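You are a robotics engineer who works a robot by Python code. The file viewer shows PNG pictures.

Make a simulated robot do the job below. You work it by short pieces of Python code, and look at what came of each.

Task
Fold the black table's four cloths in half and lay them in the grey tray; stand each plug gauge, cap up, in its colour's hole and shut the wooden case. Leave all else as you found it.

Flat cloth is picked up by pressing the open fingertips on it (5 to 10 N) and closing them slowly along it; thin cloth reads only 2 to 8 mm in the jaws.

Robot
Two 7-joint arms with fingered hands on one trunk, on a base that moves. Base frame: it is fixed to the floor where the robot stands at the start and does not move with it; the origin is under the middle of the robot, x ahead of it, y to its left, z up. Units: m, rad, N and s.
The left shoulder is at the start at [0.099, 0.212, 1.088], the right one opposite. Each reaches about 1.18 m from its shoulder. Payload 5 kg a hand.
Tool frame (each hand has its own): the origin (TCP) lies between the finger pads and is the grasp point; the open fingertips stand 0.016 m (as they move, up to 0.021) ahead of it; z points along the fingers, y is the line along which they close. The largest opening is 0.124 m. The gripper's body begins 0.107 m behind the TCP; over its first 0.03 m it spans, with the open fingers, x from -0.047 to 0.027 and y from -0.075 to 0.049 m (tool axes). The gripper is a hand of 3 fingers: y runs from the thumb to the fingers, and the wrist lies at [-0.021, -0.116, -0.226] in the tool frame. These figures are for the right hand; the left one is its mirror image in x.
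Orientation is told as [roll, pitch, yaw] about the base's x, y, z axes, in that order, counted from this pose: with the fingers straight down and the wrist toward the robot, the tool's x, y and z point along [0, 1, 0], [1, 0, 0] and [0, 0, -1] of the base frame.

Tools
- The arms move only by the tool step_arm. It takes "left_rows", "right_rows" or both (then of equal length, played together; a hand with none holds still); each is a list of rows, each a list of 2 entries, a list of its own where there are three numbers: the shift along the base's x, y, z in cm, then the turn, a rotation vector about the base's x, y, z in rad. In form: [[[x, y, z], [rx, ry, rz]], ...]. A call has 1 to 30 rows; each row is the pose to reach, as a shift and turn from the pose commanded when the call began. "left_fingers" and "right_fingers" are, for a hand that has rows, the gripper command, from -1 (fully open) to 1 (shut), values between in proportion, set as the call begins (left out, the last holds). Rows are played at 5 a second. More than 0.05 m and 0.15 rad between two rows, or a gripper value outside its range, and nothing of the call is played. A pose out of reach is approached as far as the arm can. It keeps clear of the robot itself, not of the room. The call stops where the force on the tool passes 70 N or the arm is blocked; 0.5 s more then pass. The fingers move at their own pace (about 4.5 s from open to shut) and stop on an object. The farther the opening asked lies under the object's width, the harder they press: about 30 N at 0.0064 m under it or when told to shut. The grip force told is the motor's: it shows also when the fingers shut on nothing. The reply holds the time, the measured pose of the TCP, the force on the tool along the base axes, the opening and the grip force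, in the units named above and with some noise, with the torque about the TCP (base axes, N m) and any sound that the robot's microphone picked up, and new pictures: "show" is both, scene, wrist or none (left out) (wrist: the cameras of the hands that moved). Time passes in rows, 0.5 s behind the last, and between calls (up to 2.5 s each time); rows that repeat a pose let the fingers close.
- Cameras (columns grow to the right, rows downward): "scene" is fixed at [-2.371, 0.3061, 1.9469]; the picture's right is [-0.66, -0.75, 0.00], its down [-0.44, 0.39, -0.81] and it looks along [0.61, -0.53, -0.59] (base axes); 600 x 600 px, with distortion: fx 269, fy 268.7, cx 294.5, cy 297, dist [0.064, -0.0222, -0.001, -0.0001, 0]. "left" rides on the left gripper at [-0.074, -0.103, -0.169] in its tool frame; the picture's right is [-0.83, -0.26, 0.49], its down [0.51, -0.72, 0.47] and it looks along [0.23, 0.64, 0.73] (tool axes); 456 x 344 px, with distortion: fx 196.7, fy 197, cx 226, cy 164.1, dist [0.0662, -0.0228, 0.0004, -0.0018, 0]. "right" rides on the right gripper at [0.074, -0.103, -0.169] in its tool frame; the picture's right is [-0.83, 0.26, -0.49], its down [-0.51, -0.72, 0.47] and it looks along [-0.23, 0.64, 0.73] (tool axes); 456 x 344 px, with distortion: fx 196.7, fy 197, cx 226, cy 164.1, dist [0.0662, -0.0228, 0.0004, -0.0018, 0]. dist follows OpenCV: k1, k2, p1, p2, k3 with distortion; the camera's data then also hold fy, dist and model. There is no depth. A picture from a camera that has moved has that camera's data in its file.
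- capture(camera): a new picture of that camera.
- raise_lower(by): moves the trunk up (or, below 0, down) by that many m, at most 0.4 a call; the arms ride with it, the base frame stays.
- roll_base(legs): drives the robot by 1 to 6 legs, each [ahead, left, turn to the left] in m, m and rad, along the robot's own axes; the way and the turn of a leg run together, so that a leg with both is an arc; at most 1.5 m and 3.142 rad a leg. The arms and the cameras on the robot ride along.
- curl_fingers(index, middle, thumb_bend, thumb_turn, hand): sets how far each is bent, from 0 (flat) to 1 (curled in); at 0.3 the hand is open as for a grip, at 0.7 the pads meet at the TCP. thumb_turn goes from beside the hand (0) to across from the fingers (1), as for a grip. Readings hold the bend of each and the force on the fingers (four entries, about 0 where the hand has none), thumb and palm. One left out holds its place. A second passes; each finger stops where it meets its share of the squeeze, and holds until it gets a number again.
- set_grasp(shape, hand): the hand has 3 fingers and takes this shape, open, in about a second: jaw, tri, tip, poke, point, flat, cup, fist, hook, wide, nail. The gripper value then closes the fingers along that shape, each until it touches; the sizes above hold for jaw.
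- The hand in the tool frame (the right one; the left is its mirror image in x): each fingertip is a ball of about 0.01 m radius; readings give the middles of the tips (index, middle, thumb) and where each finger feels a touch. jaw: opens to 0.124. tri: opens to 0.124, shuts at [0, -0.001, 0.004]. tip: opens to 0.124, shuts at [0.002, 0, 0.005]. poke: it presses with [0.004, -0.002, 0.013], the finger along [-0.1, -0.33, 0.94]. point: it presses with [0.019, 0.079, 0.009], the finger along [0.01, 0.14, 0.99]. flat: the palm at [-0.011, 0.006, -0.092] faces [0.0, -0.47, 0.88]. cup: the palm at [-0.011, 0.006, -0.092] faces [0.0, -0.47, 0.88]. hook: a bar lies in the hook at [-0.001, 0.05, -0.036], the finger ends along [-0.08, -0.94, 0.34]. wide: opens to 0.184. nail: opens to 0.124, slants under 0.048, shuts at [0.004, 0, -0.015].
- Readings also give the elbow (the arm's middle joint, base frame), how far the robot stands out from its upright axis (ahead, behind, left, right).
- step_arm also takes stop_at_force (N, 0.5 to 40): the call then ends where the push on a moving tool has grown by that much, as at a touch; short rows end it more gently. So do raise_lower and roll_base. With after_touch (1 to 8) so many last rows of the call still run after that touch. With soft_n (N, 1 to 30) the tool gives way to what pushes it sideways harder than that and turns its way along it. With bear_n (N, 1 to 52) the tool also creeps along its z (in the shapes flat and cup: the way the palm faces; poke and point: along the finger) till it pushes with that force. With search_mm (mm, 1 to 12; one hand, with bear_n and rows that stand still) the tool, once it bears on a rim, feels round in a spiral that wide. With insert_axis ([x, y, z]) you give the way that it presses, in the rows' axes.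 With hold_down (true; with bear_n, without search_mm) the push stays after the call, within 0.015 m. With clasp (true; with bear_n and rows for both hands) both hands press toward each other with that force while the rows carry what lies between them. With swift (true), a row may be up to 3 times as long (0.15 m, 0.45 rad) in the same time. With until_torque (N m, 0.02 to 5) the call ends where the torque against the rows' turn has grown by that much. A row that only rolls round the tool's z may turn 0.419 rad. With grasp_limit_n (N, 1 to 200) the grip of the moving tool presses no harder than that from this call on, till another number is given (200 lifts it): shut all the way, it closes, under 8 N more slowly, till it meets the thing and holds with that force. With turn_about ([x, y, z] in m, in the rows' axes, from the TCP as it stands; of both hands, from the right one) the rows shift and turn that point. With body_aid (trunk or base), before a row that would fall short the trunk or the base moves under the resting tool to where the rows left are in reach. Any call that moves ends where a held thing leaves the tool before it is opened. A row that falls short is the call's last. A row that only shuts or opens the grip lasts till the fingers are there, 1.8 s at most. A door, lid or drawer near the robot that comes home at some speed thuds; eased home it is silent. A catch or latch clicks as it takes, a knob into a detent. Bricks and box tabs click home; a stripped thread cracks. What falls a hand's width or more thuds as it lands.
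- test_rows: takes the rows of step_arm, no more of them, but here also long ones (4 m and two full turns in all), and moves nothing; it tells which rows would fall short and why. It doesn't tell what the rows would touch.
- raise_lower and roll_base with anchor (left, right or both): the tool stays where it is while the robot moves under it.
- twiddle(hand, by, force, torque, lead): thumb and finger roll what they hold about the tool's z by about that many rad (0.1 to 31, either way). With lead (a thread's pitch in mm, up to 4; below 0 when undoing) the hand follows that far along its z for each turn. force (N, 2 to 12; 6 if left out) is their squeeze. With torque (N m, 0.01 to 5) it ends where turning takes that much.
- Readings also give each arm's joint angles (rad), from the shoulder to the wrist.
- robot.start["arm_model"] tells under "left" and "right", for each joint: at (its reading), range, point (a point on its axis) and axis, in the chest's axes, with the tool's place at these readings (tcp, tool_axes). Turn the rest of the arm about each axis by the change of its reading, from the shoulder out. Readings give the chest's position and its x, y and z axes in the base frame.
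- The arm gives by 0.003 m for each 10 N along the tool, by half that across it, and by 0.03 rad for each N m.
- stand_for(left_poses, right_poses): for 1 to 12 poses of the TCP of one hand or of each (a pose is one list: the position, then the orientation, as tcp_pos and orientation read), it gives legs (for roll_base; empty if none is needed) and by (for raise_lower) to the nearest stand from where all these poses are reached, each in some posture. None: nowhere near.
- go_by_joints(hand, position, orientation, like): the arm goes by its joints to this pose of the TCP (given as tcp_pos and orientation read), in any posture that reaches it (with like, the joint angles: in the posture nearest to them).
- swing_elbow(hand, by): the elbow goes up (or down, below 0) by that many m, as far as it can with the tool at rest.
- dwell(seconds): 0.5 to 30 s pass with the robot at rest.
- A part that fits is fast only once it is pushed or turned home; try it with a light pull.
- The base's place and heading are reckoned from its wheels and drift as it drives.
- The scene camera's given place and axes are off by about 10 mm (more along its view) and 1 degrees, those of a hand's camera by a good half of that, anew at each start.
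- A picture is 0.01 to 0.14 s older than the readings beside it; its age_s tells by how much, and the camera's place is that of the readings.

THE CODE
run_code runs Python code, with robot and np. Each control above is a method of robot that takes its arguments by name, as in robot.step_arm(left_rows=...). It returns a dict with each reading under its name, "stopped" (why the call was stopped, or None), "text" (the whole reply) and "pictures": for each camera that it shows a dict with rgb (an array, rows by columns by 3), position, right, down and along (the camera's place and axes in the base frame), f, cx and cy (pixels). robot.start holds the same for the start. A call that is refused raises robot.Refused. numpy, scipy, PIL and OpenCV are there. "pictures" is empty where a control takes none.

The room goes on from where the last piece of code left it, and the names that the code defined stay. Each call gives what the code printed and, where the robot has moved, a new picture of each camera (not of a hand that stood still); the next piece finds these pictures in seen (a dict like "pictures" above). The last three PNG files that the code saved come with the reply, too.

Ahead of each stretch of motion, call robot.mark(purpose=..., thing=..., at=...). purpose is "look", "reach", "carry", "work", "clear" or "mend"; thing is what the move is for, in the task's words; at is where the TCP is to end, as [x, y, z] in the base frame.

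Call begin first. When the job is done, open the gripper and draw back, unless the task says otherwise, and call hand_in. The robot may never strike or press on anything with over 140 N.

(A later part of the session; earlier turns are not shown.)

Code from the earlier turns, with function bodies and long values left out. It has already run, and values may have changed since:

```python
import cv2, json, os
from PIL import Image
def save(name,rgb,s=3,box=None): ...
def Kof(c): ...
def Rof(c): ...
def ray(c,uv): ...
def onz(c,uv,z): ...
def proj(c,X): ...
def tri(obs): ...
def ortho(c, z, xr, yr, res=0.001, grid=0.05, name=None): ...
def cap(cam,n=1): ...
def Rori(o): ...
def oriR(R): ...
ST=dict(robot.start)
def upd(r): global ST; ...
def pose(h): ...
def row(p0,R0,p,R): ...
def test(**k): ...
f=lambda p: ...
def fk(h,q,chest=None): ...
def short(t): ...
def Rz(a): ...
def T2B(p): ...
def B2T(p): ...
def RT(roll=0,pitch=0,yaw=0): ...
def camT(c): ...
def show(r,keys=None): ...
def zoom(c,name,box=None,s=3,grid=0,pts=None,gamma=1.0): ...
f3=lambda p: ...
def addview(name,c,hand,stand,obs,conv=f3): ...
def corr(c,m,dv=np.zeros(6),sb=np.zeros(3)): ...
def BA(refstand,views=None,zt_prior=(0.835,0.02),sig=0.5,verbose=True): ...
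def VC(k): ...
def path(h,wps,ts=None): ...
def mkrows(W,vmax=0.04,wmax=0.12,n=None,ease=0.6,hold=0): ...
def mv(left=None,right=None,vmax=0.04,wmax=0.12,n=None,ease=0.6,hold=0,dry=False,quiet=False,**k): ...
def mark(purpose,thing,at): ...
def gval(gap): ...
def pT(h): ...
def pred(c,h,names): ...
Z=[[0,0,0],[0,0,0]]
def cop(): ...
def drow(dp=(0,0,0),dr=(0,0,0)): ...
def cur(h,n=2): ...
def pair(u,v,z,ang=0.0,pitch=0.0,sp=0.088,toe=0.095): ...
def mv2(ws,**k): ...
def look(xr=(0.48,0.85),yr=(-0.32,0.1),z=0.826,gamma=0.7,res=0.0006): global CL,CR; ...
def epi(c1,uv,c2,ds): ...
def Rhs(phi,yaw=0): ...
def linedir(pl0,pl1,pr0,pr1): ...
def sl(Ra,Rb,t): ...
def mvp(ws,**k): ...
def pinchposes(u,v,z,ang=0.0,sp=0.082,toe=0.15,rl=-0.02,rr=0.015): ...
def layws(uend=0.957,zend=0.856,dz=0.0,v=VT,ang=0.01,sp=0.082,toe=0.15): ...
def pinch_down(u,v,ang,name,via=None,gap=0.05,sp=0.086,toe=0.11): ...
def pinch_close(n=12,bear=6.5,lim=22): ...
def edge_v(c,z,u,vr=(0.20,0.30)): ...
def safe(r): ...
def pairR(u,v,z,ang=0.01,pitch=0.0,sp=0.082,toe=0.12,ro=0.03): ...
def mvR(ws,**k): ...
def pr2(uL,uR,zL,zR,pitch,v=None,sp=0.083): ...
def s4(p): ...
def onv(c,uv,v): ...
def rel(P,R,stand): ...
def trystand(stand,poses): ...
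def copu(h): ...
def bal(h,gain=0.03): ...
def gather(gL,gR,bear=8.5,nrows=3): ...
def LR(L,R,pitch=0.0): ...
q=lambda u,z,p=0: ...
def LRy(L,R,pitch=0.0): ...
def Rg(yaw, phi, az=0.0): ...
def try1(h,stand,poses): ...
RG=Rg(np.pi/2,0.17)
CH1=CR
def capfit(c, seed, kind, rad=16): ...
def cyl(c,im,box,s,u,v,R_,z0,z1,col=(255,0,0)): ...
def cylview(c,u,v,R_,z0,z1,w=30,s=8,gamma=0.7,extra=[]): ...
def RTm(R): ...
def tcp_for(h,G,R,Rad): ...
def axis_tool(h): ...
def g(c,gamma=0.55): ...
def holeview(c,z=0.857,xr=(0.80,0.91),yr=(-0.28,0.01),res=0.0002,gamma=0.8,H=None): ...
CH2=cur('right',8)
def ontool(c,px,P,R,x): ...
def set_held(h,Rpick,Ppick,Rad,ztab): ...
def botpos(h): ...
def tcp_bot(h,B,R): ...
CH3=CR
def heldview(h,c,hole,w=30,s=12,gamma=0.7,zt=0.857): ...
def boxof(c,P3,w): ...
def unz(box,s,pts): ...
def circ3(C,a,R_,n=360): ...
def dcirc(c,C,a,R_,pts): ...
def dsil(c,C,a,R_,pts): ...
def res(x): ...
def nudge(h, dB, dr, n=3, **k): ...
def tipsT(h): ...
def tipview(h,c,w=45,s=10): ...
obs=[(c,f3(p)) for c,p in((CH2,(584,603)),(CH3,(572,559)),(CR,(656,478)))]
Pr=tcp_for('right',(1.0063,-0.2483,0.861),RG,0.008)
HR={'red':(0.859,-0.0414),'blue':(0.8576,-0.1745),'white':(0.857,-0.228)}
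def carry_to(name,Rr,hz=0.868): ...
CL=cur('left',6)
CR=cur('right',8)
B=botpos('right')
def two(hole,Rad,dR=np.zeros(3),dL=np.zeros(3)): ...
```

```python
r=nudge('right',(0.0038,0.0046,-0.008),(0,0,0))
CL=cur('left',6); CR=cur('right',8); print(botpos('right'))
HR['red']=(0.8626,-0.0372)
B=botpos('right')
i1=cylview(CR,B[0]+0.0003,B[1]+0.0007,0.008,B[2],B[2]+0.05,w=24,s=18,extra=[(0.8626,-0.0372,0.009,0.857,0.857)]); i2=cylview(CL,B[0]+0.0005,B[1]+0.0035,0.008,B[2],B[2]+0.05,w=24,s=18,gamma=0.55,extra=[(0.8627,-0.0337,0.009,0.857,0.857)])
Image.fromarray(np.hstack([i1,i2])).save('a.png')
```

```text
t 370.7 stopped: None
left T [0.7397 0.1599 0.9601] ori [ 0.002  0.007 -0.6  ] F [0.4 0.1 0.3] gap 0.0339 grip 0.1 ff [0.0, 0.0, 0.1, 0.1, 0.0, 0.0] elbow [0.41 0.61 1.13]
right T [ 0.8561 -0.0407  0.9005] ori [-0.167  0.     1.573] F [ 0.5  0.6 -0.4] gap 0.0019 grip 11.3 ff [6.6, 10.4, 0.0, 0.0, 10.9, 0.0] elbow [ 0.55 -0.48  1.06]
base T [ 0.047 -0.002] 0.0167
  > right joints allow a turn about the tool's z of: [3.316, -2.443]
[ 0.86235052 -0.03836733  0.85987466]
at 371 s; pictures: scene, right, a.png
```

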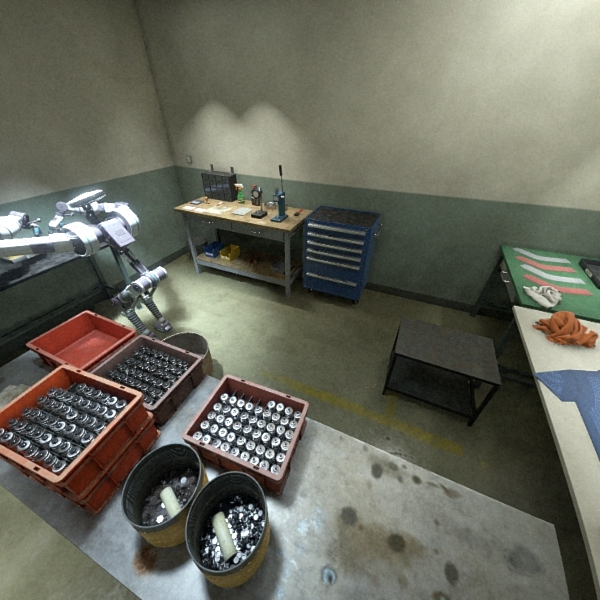

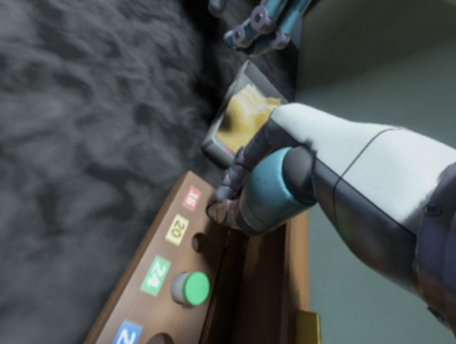

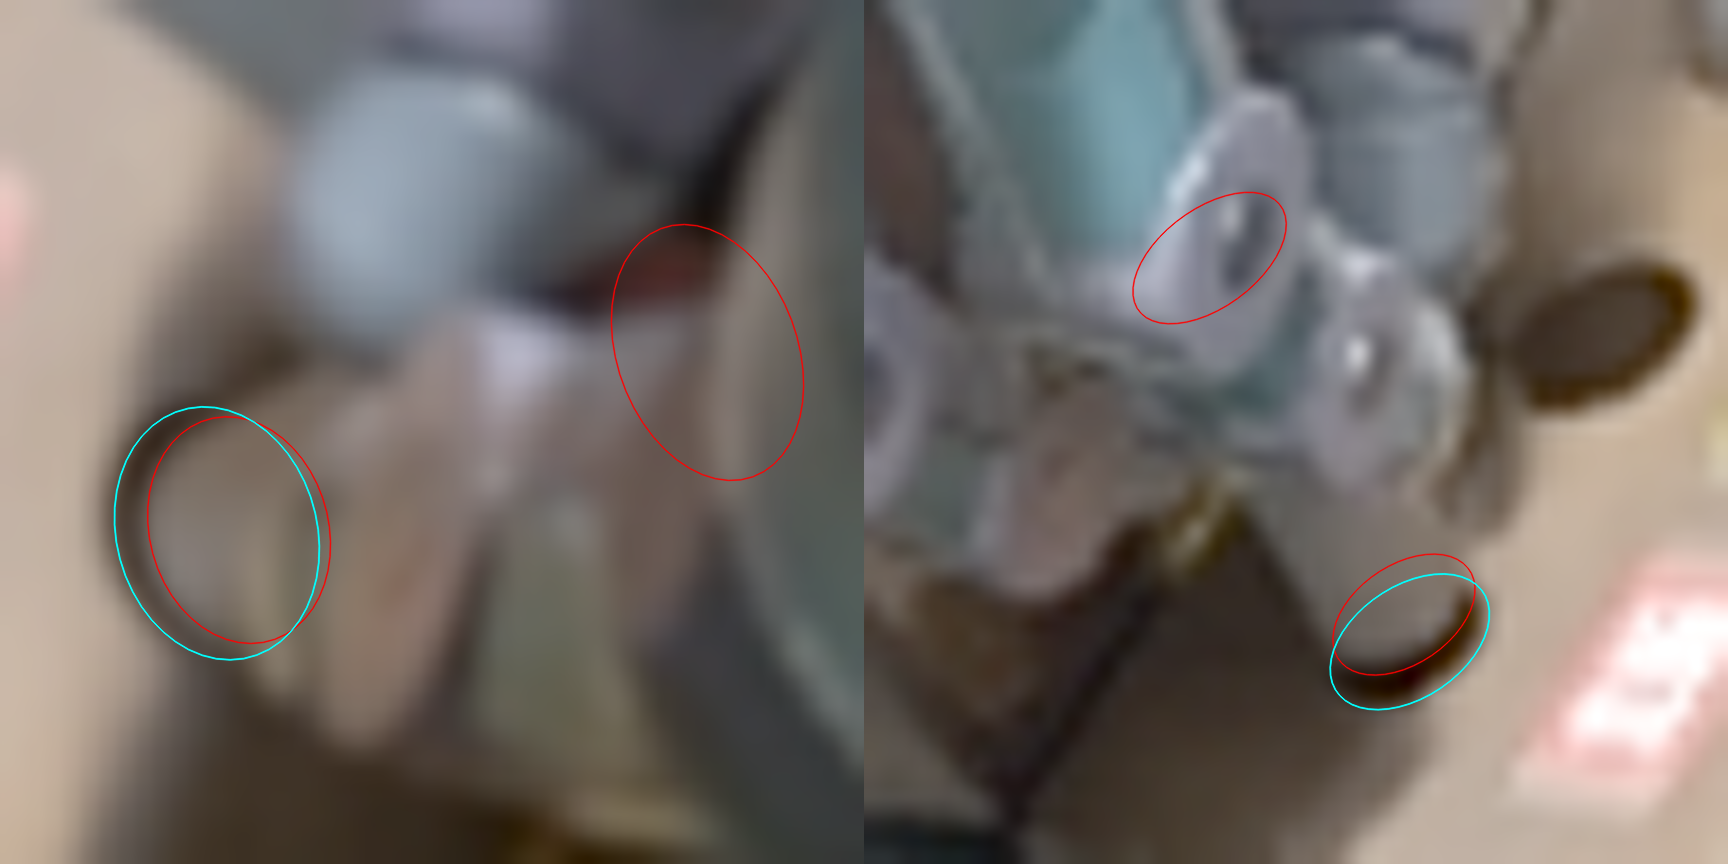

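```python
rows=[drow((0.0002,0.0006,-z)) for z in (0.002,0.005,0.009,0.013,0.017,0.020,0.023,0.025)]
r=robot.step_arm(right_rows=rows,stop_at_force=3.5); show(r); print(botpos('right'),ST['right_moment'],axis_tool('right'))
CL=cur('left',4); B=botpos('right')
Image.fromarray(cylview(CL,B[0]+0.0005,B[1]+0.0035,0.008,B[2],B[2]+0.05,w=40,s=11,gamma=0.55,extra=[(0.8627,-0.0337,0.009,0.857,0.857)])).save('a.png')
```

```text
t 372.6 stopped: None
left T [0.7396 0.1599 0.9601] ori [ 0.002  0.006 -0.6  ] F [0.3 0.2 0.2] gap 0.0339 grip 0.0 ff [0.0, 0.0, 0.0, 0.0, 0.0, 0.0] elbow [0.41 0.61 1.13]
right T [ 0.8561 -0.0397  0.8761] ori [-0.167  0.     1.573] F [0.5 0.4 0.2] gap 0.0018 grip 12.0 ff [7.6, 12.5, 0.0, 0.0, 11.3, 0.1] elbow [ 0.54 -0.48  1.04]
base T [ 0.047 -0.002] 0.0167
  > right joints allow a turn about the tool's z of: [3.316, -2.443]
[ 0.86236835 -0.03738261  0.83547466] [-0.08, 0.05, 0.04] (array([-0.00581602,  0.00299577]), np.float64(0.008302682403505715), np.float64(0.004933333333333334))
at 373 s; pictures: scene, right, a.png
```

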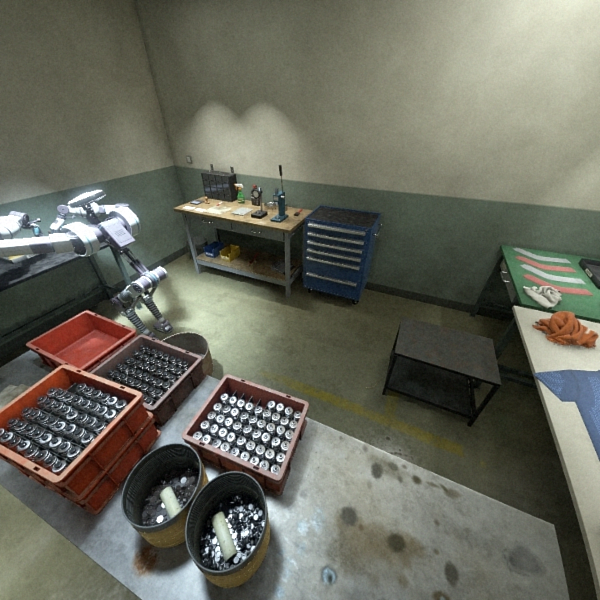

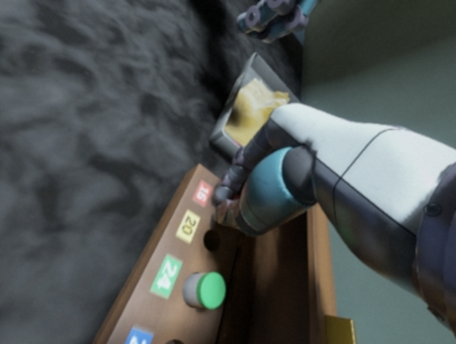

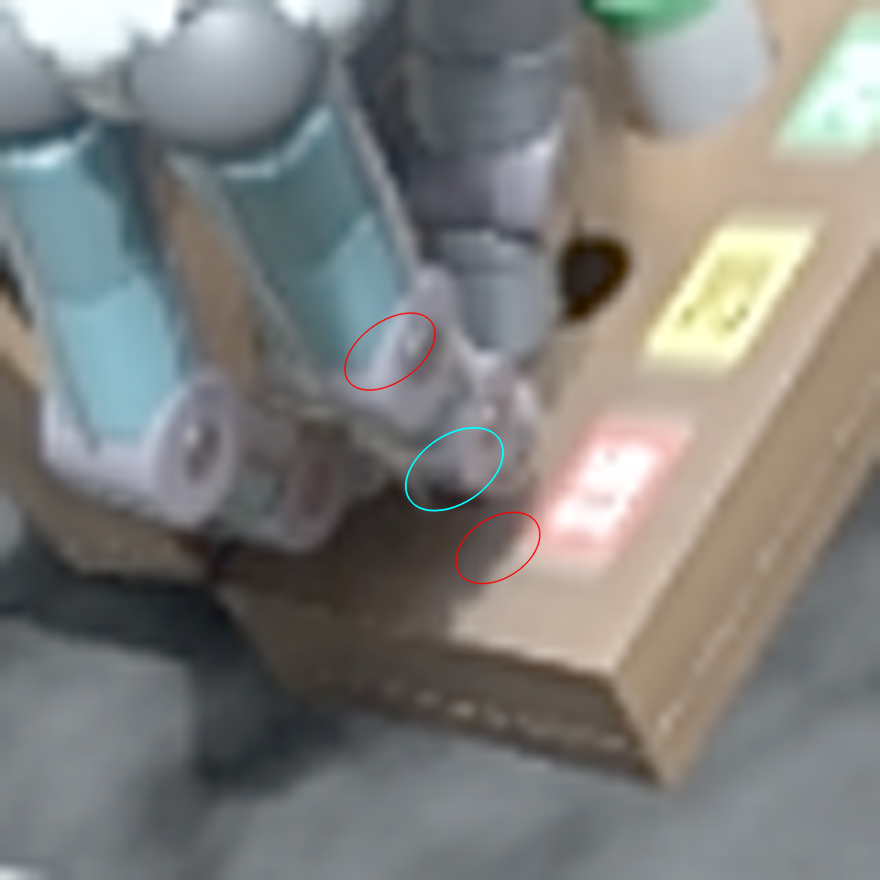

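```python
def over_to(G,Rad,gap0,gap,name,last):
    p0=pT('right'); R0=pose('right')[1]
    mark('clear',last+' plug gauge',p0+[0,0,0.04])
    r=robot.step_arm(right_rows=[Z,Z,drow((0,0,0.004)),drow((-0.001,0,0.018)),drow((-0.002,0,0.04))],right_fingers=gval(gap0)); show(r)
    P=tcp_for('right',G,RG,Rad); mark('reach',name+' plug gauge',P)
    vm=lambda f:p0[1]+(P[1]-p0[1])*f
    ws=[(np.array([p0[0]+0.006,vm(0.1),0.965]),RG),(np.array([0.905,vm(0.45),0.998]),RG),(np.array([0.965,vm(0.85),0.988]),RG),(P+[-0.003,0,0.052],RG)]
    mv(right=ws,vmax=0.035,right_fingers=gval(gap))
over_to((1.008,-0.090,0.864),0.014,0.022,0.041,'blue','red')
CL=cur('left',4); CR=cur('right',8)
Image.fromarray(cylview(CR,1.008,-0.090,0.014,0.824,0.874,w=40,s=12)).save('a.png'); zoom(CL,'b.png',gamma=0.7); zoom(CR,'c.png',gamma=0.7)
```

```text
t 375.3 stopped: None
left T [0.7398 0.1598 0.9599] ori [ 0.002  0.007 -0.6  ] F [0.6 0.1 0. ] gap 0.0339 grip 0.0 ff [0.0, 0.1, 0.0, 0.1, 0.0, 0.1] elbow [0.41 0.61 1.13]
right T [ 0.854  -0.0396  0.915 ] ori [-0.167  0.     1.573] F [0.4 0.5 0.1] gap 0.0208 grip 0.0 ff [0.0, 0.0, 0.1, 0.0, 0.1, 0.0] elbow [ 0.55 -0.48  1.06]
base T [ 0.047 -0.002] 0.0167
  > right joints allow a turn about the tool's z of: [3.316, -2.443]
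t 378.2 stopped: None
left T [0.7395 0.16   0.96  ] ori [ 0.002  0.005 -0.6  ] F [ 0.4 -0.1  0.3] gap 0.0339 grip 0.1 ff [0.0, 0.0, 0.1, 0.1, 0.0, 0.0] elbow [0.41 0.61 1.13]
right T [ 1.002  -0.0919  0.9203] ori [-0.171  0.002  1.567] F [0.3 0.3 0.1] gap 0.0387 grip 0.1 ff [0.1, 0.0, 0.0, 0.0, 0.0, 0.1] elbow [ 0.59 -0.4   1.07]
base T [ 0.047 -0.002] 0.0167
  > right joints allow a turn about the tool's z of: [4.014, -0.873]
at 378 s; pictures: scene, right, a.png, b.png, c.png
```

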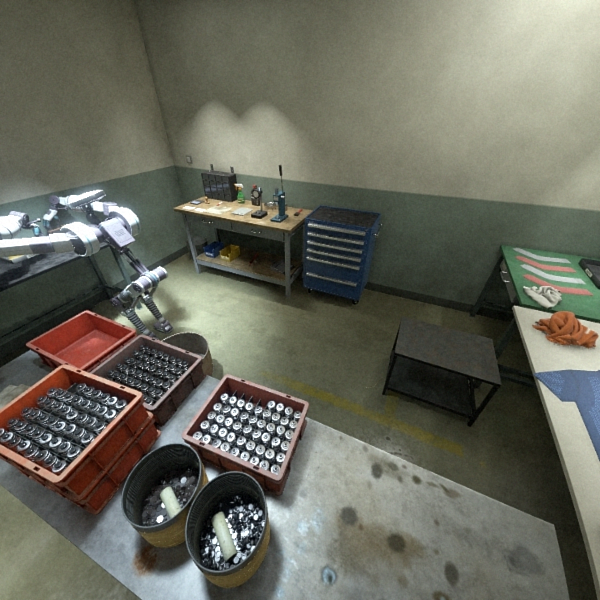

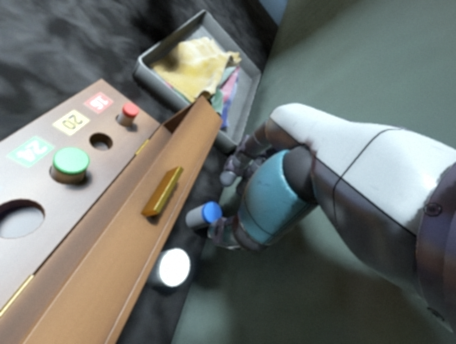

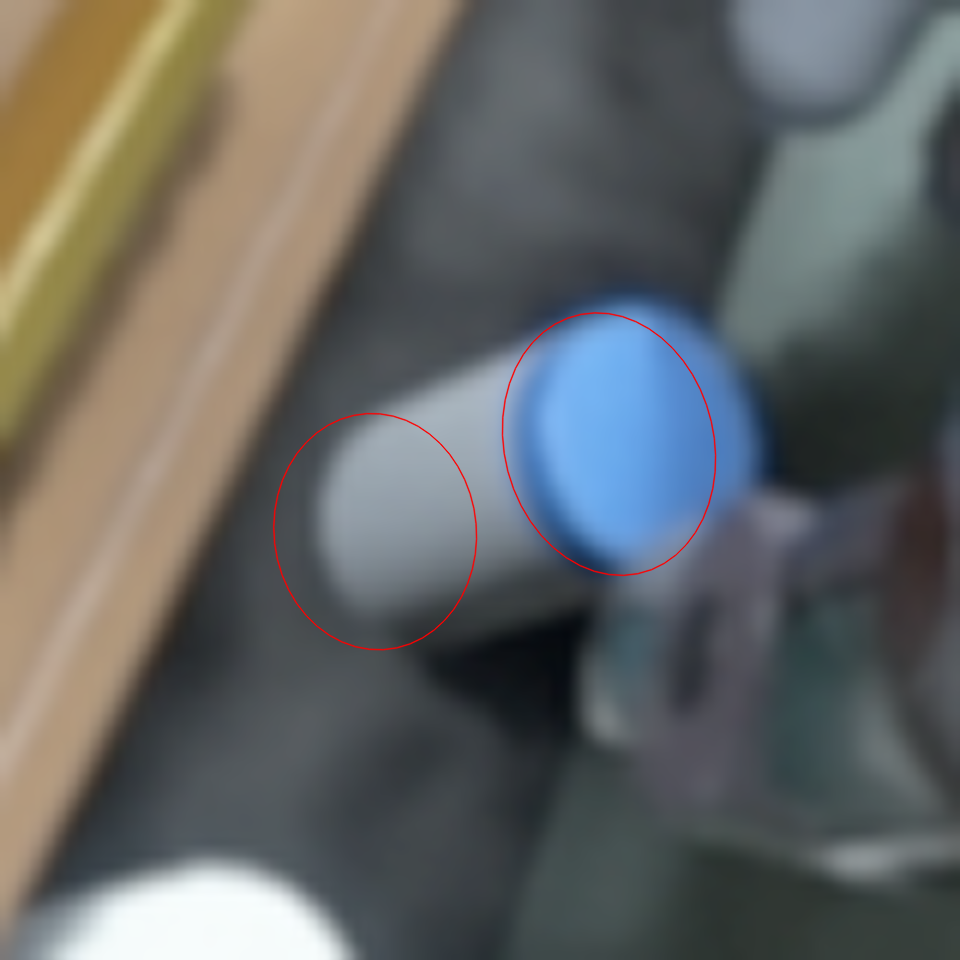

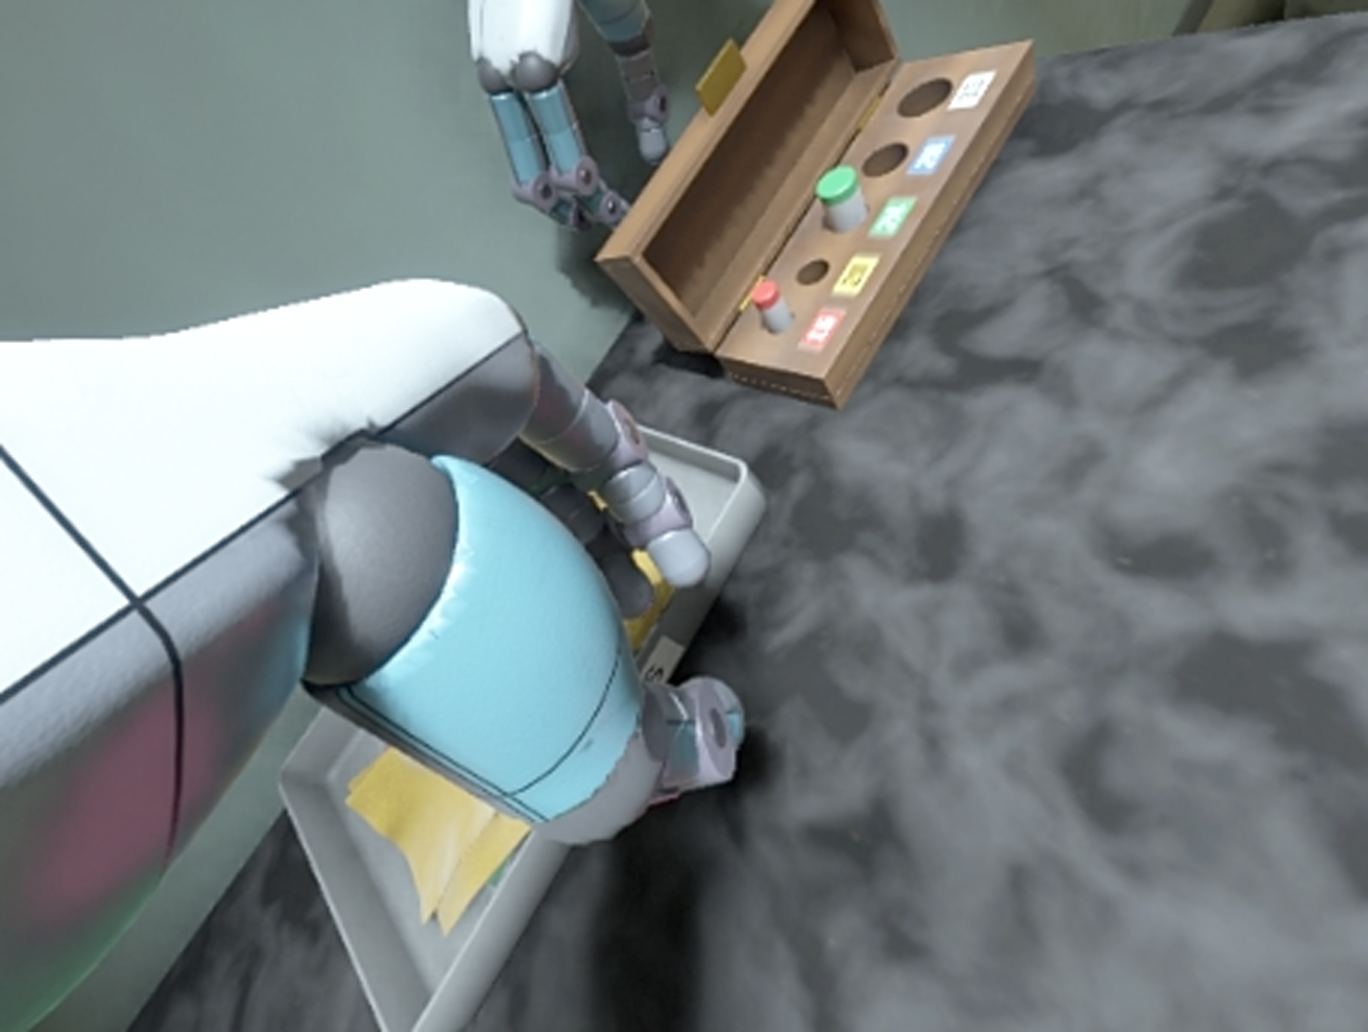

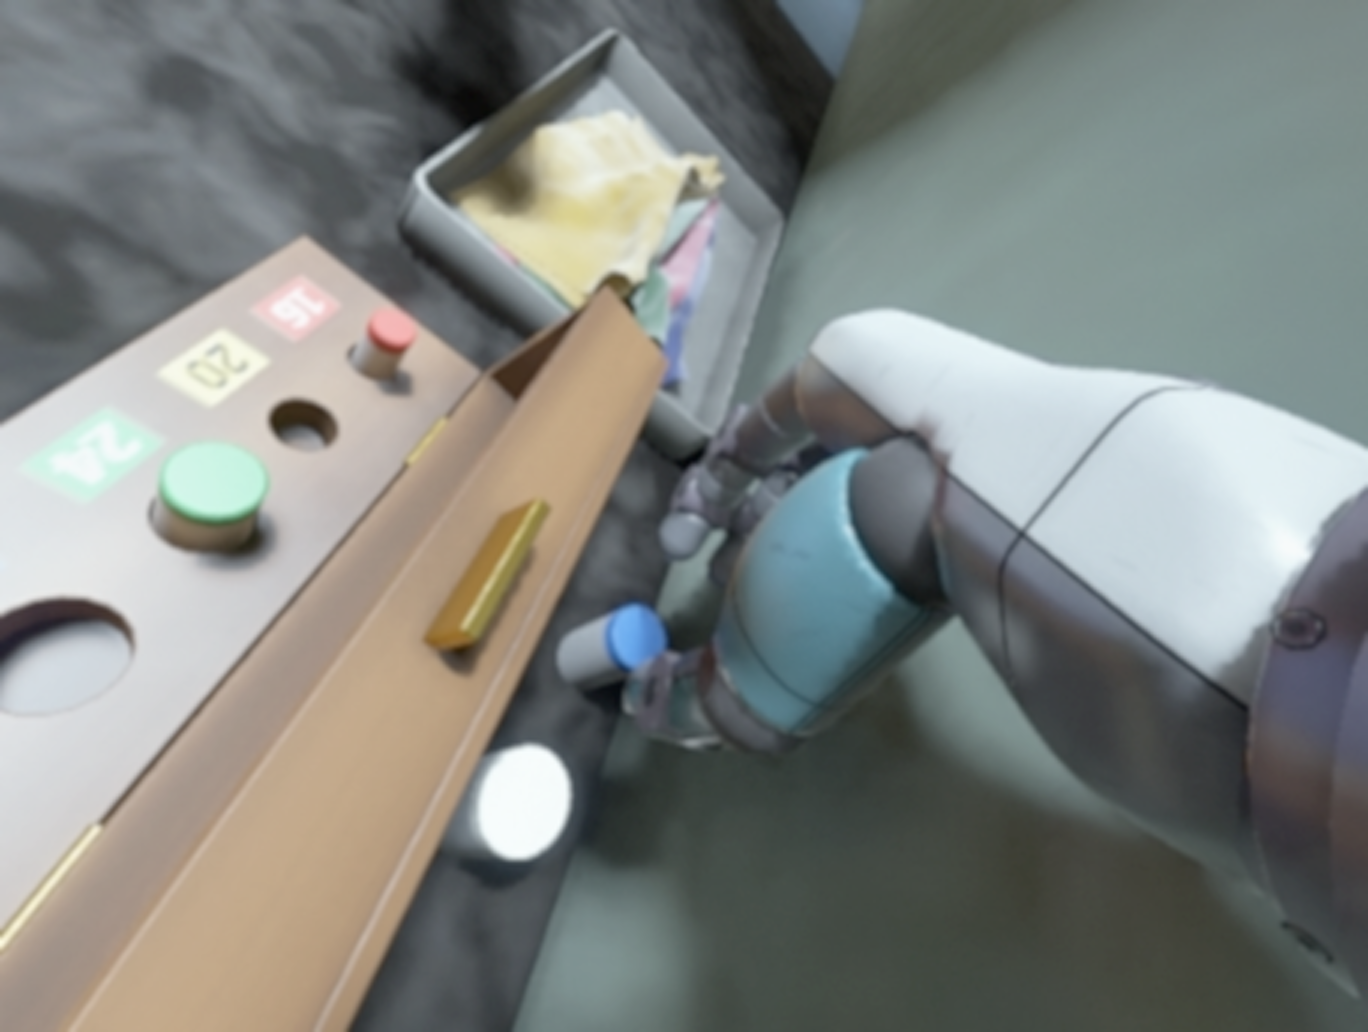

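```python
box=boxof(CR,(1.008,-0.090,0.849),40)
pb=onz(CR,unz(box,12,[(650,432)])[0],0.874); print(pb, 'white',onz(CR,f3((524,801)),0.874))
CH5=CR
def tcp_for(h,G,R,Rad):
    yy=((Rad+0.01)-np.sqrt((Rad+0.01)**2-0.012**2))/2
    return np.array(G)-RTm(R)@np.array([0.0055 if h=='left' else -0.0052,yy,0.004])
Pb=tcp_for('right',(pb[0],pb[1]-0.001,0.863),RG,0.014); print(Pb)
mark('reach','blue plug gauge',Pb)
r=mv(right=[(Pb+[-0.001,0,0.025],RG),(Pb,RG)],vmax=0.012,right_fingers=gval(0.041),stop_at_force=4)
CR=cur('right',3); Image.fromarray(tipview('right',CR)).save('a.png')
if not r['stopped'] and abs(np.array(ST['right_ft_force'])).max()<2:
    r=robot.step_arm(right_rows=[Z],right_fingers=1,grasp_limit_n=17); show(r); print(ST['right_fingertips'],ST['right_touch'])
    CR=cur('right',3); Image.fromarray(tipview('right',CR)).save('b.png')
```

```text
[ 1.01209606 -0.08663623  0.874     ] white [ 0.99110342 -0.16200683  0.874     ]
[ 1.00629429 -0.08924392  0.86606259]
t 380.9 stopped: None
left T [0.7396 0.1599 0.9601] ori [ 0.002  0.005 -0.6  ] F [ 0.5 -0.1  0.1] gap 0.0339 grip 0.1 ff [0.0, 0.0, 0.1, 0.0, 0.0, 0.0] elbow [0.41 0.61 1.13]
right T [ 1.0066 -0.0892  0.8654] ori [-0.171  0.002  1.567] F [0.3 0.5 0.2] gap 0.0387 grip 0.1 ff [0.0, 0.1, 0.0, 0.0, 0.0, 0.0] elbow [ 0.59 -0.39  1.05]
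base T [ 0.047 -0.002] 0.0167
  > right joints allow a turn about the tool's z of: [4.014, -0.873]
t 382.6 stopped: None
left T [0.7395 0.1598 0.9601] ori [ 0.002  0.005 -0.6  ] F [ 0.2 -0.1  0.2] gap 0.0339 grip 0.1 ff [0.0, 0.1, 0.0, 0.0, 0.1, 0.0] elbow [0.41 0.61 1.13]
right T [ 1.0064 -0.0896  0.8654] ori [-0.171  0.002  1.567] F [0.3 0.3 0.2] gap 0.0181 grip 12.9 ff [1.6, 4.1, 0.1, 0.0, 4.8, 0.1] elbow [ 0.59 -0.4   1.05]
base T [ 0.047 -0.002] 0.0167
  > right joints allow a turn about the tool's z of: [4.014, -0.873]
[[0.008, 0.0086, 0.0026], [-0.0147, 0.0243, 0.005], [0.0021, -0.0144, 0.0024]] [[-0.0006, 0.007, 0.0042], [-0.0159, 0.0167, 0.004], [-0.0044, -0.0072, 0.0021]]
at 383 s; pictures: scene, right, a.png, b.png
```

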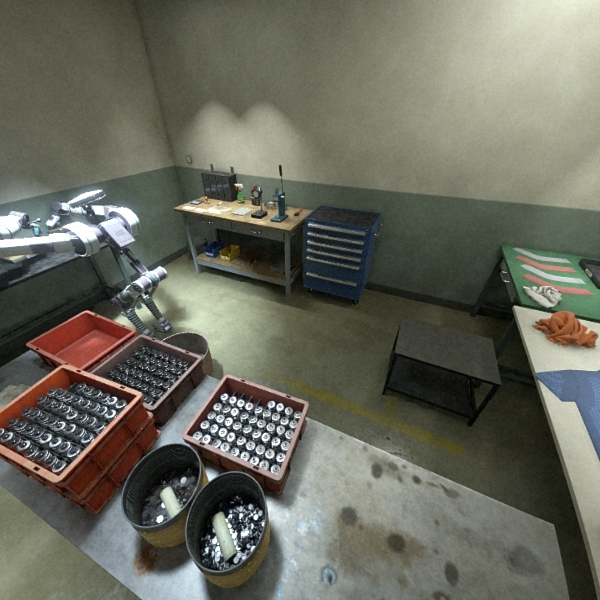

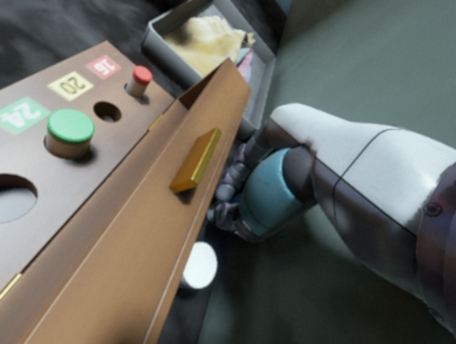

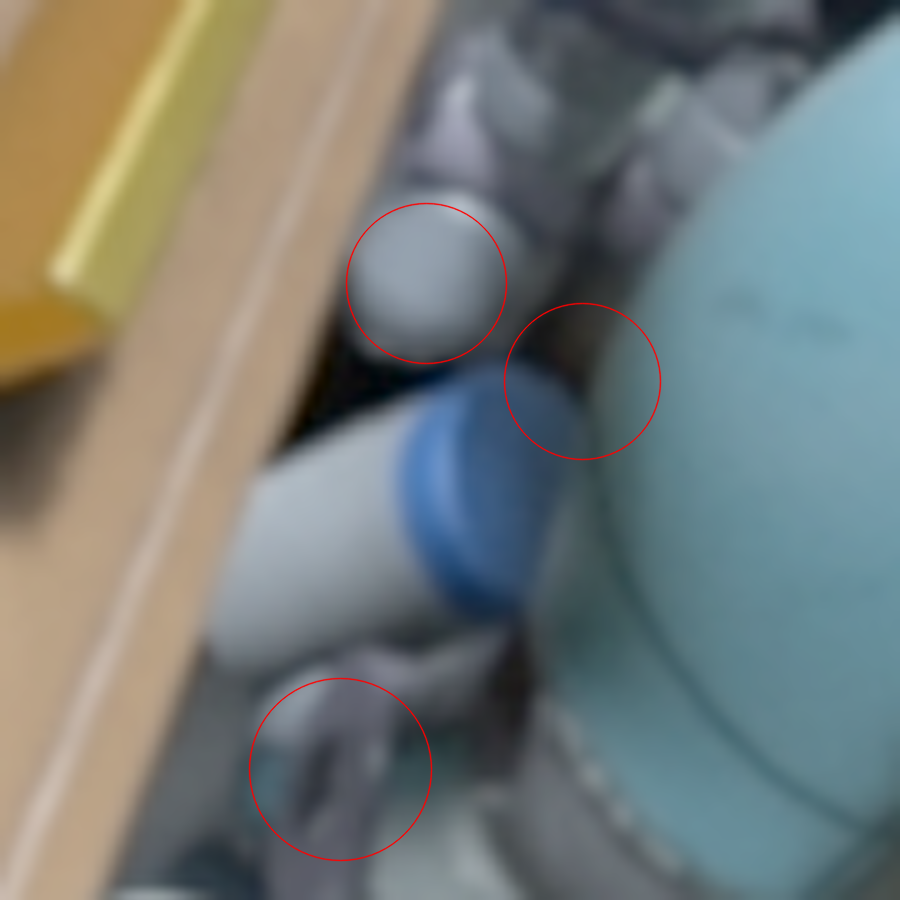

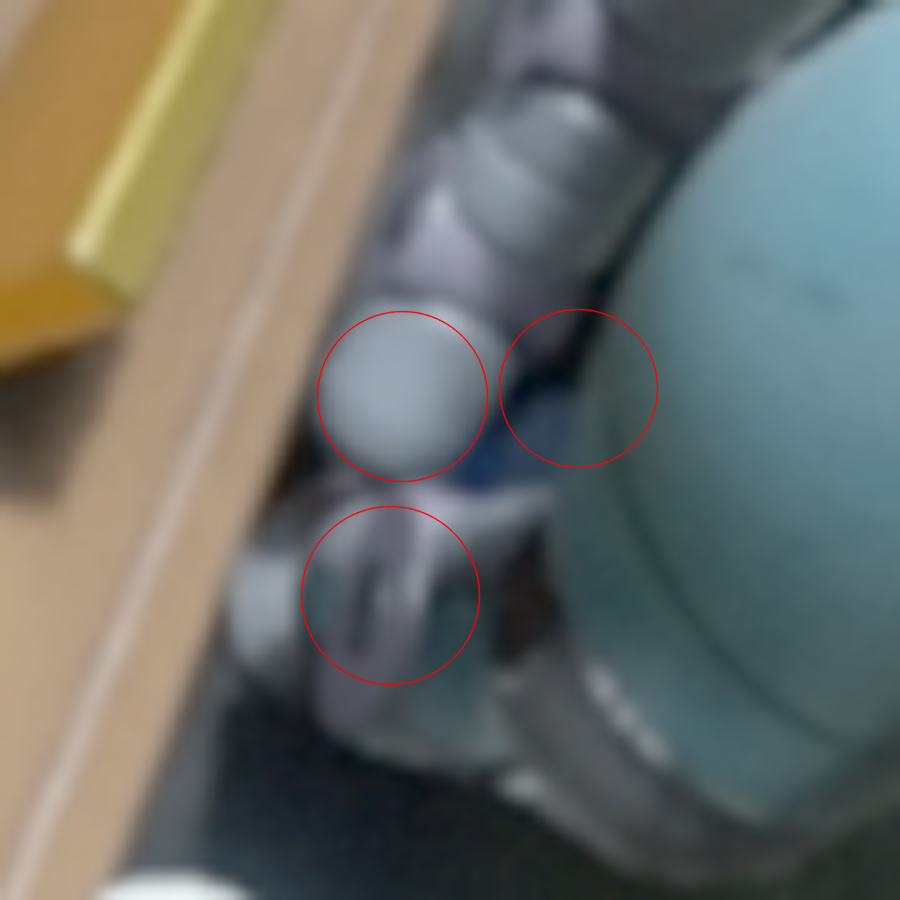

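```python
r=robot.dwell(seconds=0.5); show(r); print(ST['right_fingertips'],ST['right_touch'],ST['right_bend'],ST['right_moment'])
try:
    cc,rr,zc=axis_tool('right'); print(cc,rr)
    p,R=pose('right'); G=B2T(p)+RTm(R)@np.array([cc[0],cc[1],zc]); print(G)
except Exception as e: print(e)
CR=cur('right',8); Image.fromarray(cylview(CR,G[0],G[1]+0.001,0.014,0.824,0.874,w=36,s=12,gamma=0.55)).save('a.png')
CL=cur('left',6); zoom(CL,'b.png',box=(140,0,280,110),s=9,gamma=0.6)
```

```text
t 383.1 stopped: None
left T [0.7396 0.1599 0.9601] ori [ 0.002  0.005 -0.6  ] F [ 0.6 -0.2  0.4] gap 0.0339 grip 0.1 ff [0.0, 0.1, 0.0, 0.0, 0.1, 0.0] elbow [0.41 0.61 1.13]
right T [ 1.0063 -0.0894  0.8657] ori [-0.171  0.002  1.567] F [-0.1  0.3  0.5] gap 0.0144 grip 13.1 ff [1.3, 6.6, 0.0, 0.0, 7.3, 0.1] elbow [ 0.59 -0.4   1.05]
base T [ 0.047 -0.002] 0.0167
[[0.008, 0.0062, 0.0035], [-0.0147, 0.0243, 0.005], [0.0022, -0.0132, 0.0014]] [[0.0011, 0.0035, 0.0042], [-0.0158, 0.0169, 0.0057], [-0.0048, -0.0054, 0.0029]] [0.71, 0.61, 0.66, 1.0] [-0.12, 0.03, 0.04]
[-0.01124994  0.00528142] 0.012477758255632722
[ 1.0181522  -0.08413304  0.86339938]
at 383 s; pictures: scene, right, a.png, b.png
```

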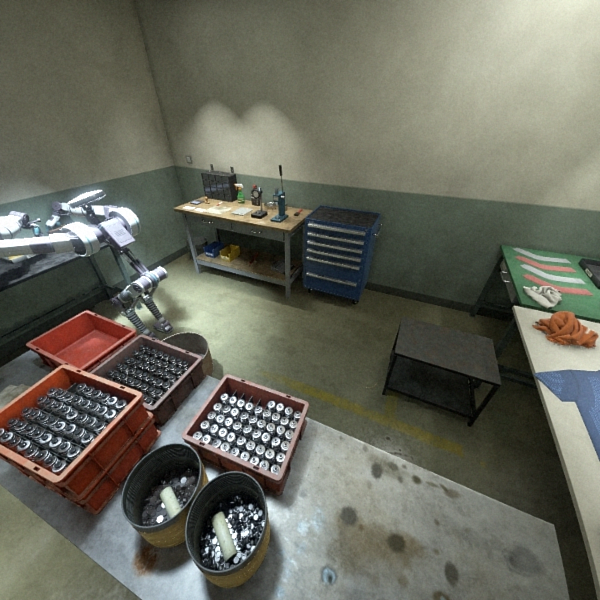

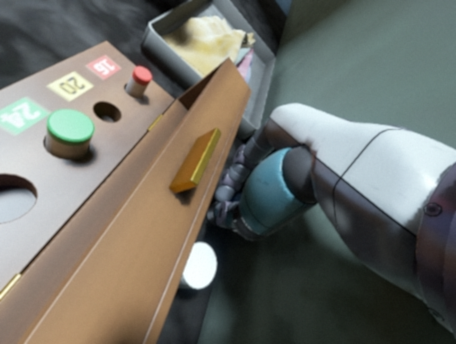

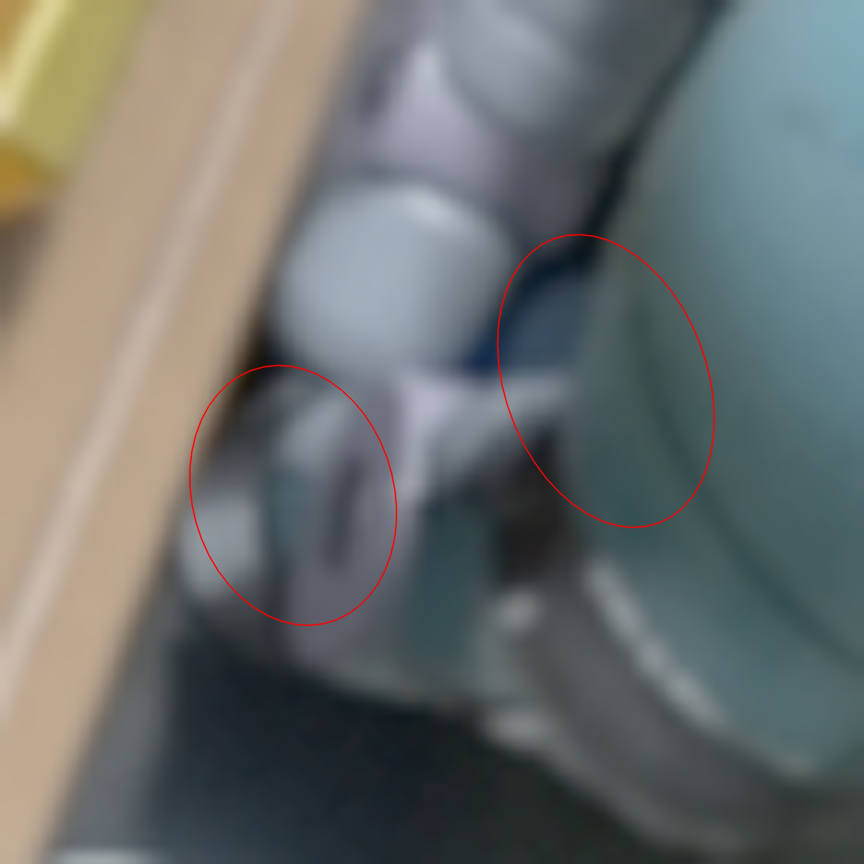

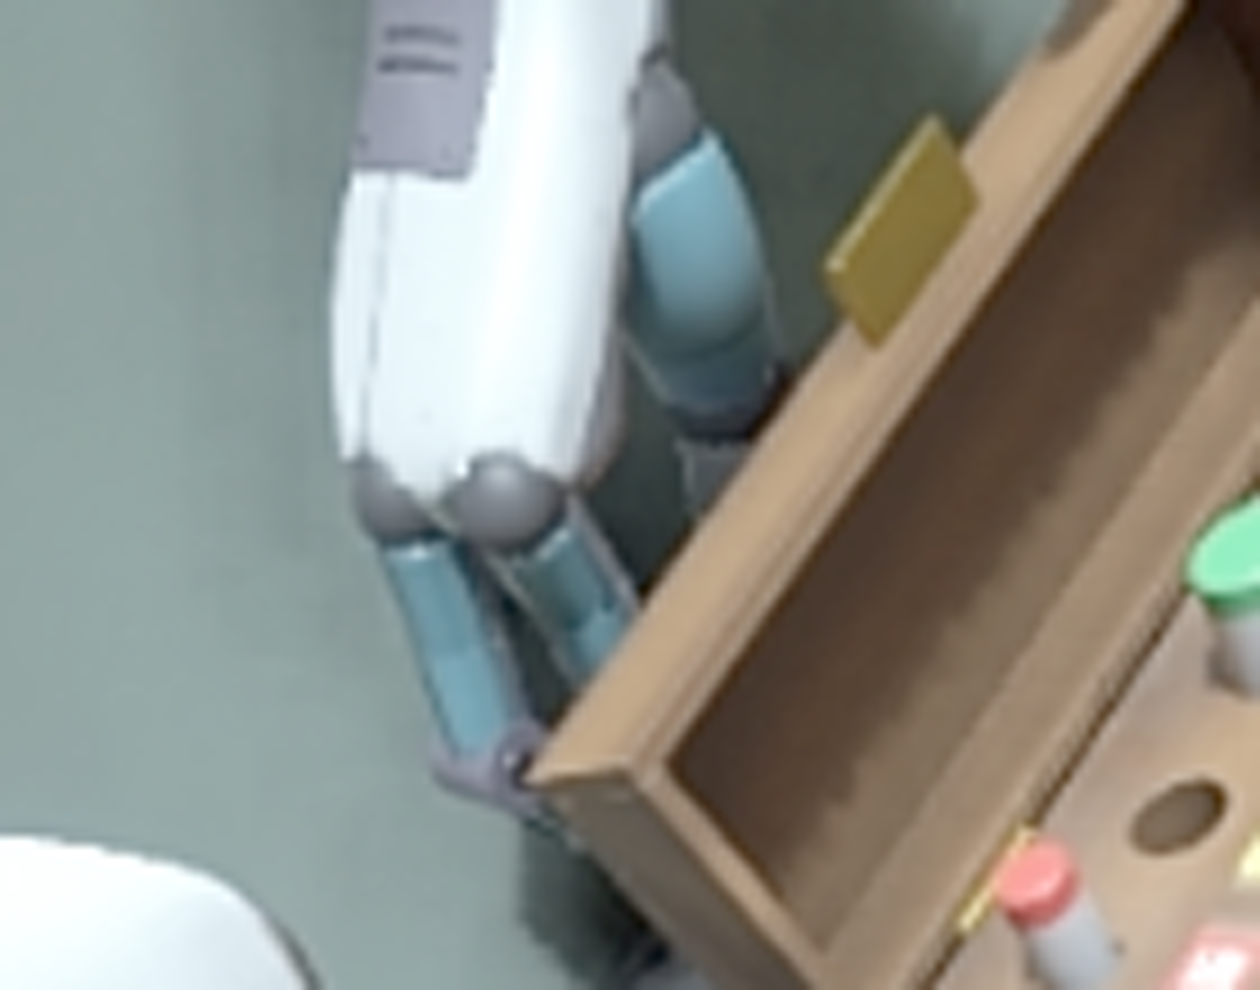

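```python
mark('mend','blue plug gauge',(1.017,-0.089,0.866))
r=robot.step_arm(right_rows=[Z]*3,right_fingers=gval(0.040)); show(r)
CR=cur('right',8); Image.fromarray(cylview(CR,1.020,-0.0865,0.014,0.824,0.874,w=36,s=12,gamma=0.55)).save('a.png')
```

```text
t 384.9 stopped: None
left T [0.7396 0.1599 0.96  ] ori [ 0.002  0.005 -0.6  ] F [ 0.4 -0.1  0.4] gap 0.0339 grip 0.0 ff [0.0, 0.0, 0.1, 0.1, 0.0, 0.0] elbow [0.41 0.61 1.13]
right T [ 1.0064 -0.0894  0.8657] ori [-0.171  0.002  1.567] F [0.4 0.4 0.1] gap 0.0397 grip 0.0 ff [0.1, 0.1, 0.0, 0.0, 0.1, 0.0] elbow [ 0.59 -0.39  1.05]
base T [ 0.047 -0.002] 0.0167
  > right joints allow a turn about the tool's z of: [4.014, -0.873]
at 385 s; pictures: scene, right, a.png
```

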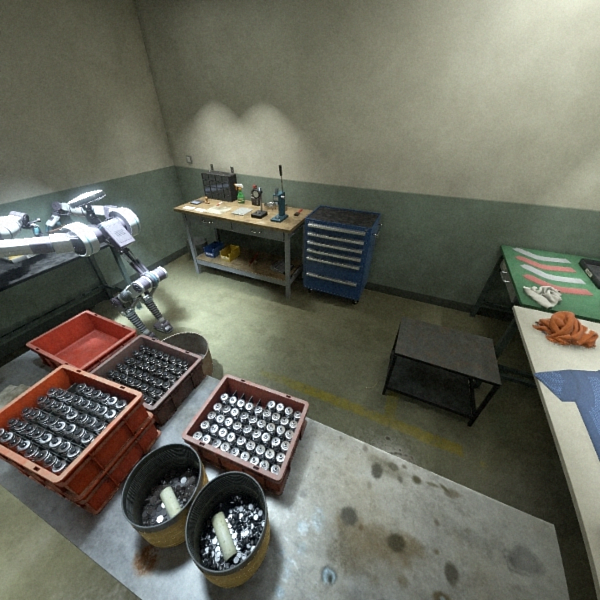

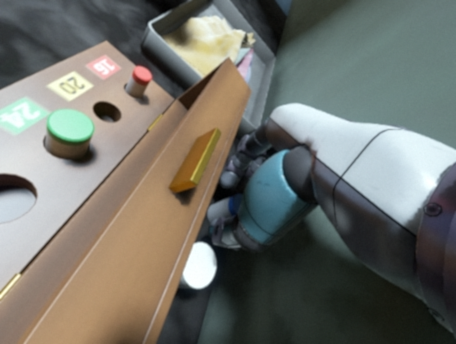

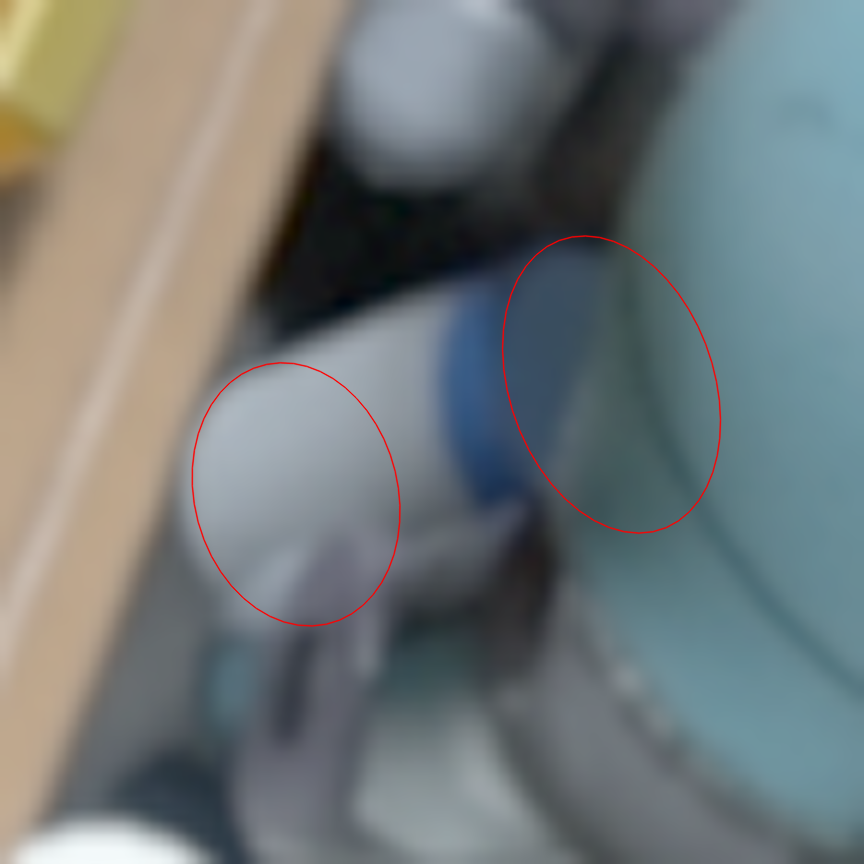

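```python
RG2=Rg(np.pi/2,0.22)
def tcp_for(h,G,R,Rad,x=-0.002):
    yy=((Rad+0.01)-np.sqrt((Rad+0.01)**2-0.012**2))/2
    return np.array(G)-RTm(R)@np.array([x,yy,0.004])
Pb=tcp_for('right',(1.019,-0.0877,0.861),RG2,0.014); print(Pb)
r=mv(right=[(Pb,RG2)],n=3,stop_at_force=2.5)
if not r['stopped']:
    r=robot.step_arm(right_rows=[Z]*3,right_fingers=gval(0.0215)); show(r); print(ST['right_fingertips'],ST['right_touch'])
CR=cur('right',4); Image.fromarray(cylview(CR,1.019,-0.0868,0.014,0.824,0.874,w=36,s=12,gamma=0.55)).save('a.png')
```

```text
[ 1.01617529 -0.0893077   0.86446713]
t 386.1 stopped: None
left T [0.7395 0.16   0.9601] ori [ 0.002  0.005 -0.6  ] F [ 0.3 -0.1  0.3] gap 0.0339 grip 0.0 ff [0.0, 0.0, 0.0, 0.1, 0.0, 0.0] elbow [0.41 0.61 1.13]
right T [ 1.0167 -0.0894  0.8646] ori [-0.22  -0.004  1.576] F [ 0.6  0.3 -0.1] gap 0.0394 grip 0.0 ff [0.1, 0.0, 0.0, 0.1, 0.0, 0.0] elbow [ 0.59 -0.4   1.04]
base T [ 0.047 -0.002] 0.0167
  > right joints allow a turn about the tool's z of: [4.014, -0.873]
t 387.8 stopped: None
left T [0.7397 0.1599 0.96  ] ori [ 0.002  0.007 -0.6  ] F [ 0.2 -0.3  0.3] gap 0.0339 grip 0.0 ff [0.0, 0.0, 0.1, 0.0, 0.1, 0.0] elbow [0.41 0.61 1.13]
right T [ 1.017  -0.0897  0.8642] ori [-0.22  -0.004  1.576] F [0.6 0.1 0. ] gap 0.023 grip 7.8 ff [5.2, 2.7, 0.1, 0.0, 8.1, 0.1] elbow [ 0.59 -0.4   1.04]
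base T [ 0.047 -0.002] 0.0167
  > right joints allow a turn about the tool's z of: [4.014, -0.873]
[[0.0077, 0.0183, 0.0034], [-0.0158, 0.0198, 0.0039], [0.0008, -0.02, 0.0029]] [[0.0055, 0.013, 0.0055], [-0.0114, 0.0143, 0.0029], [-0.0005, -0.0118, 0.0022]]
at 388 s; pictures: scene, right, a.png
```

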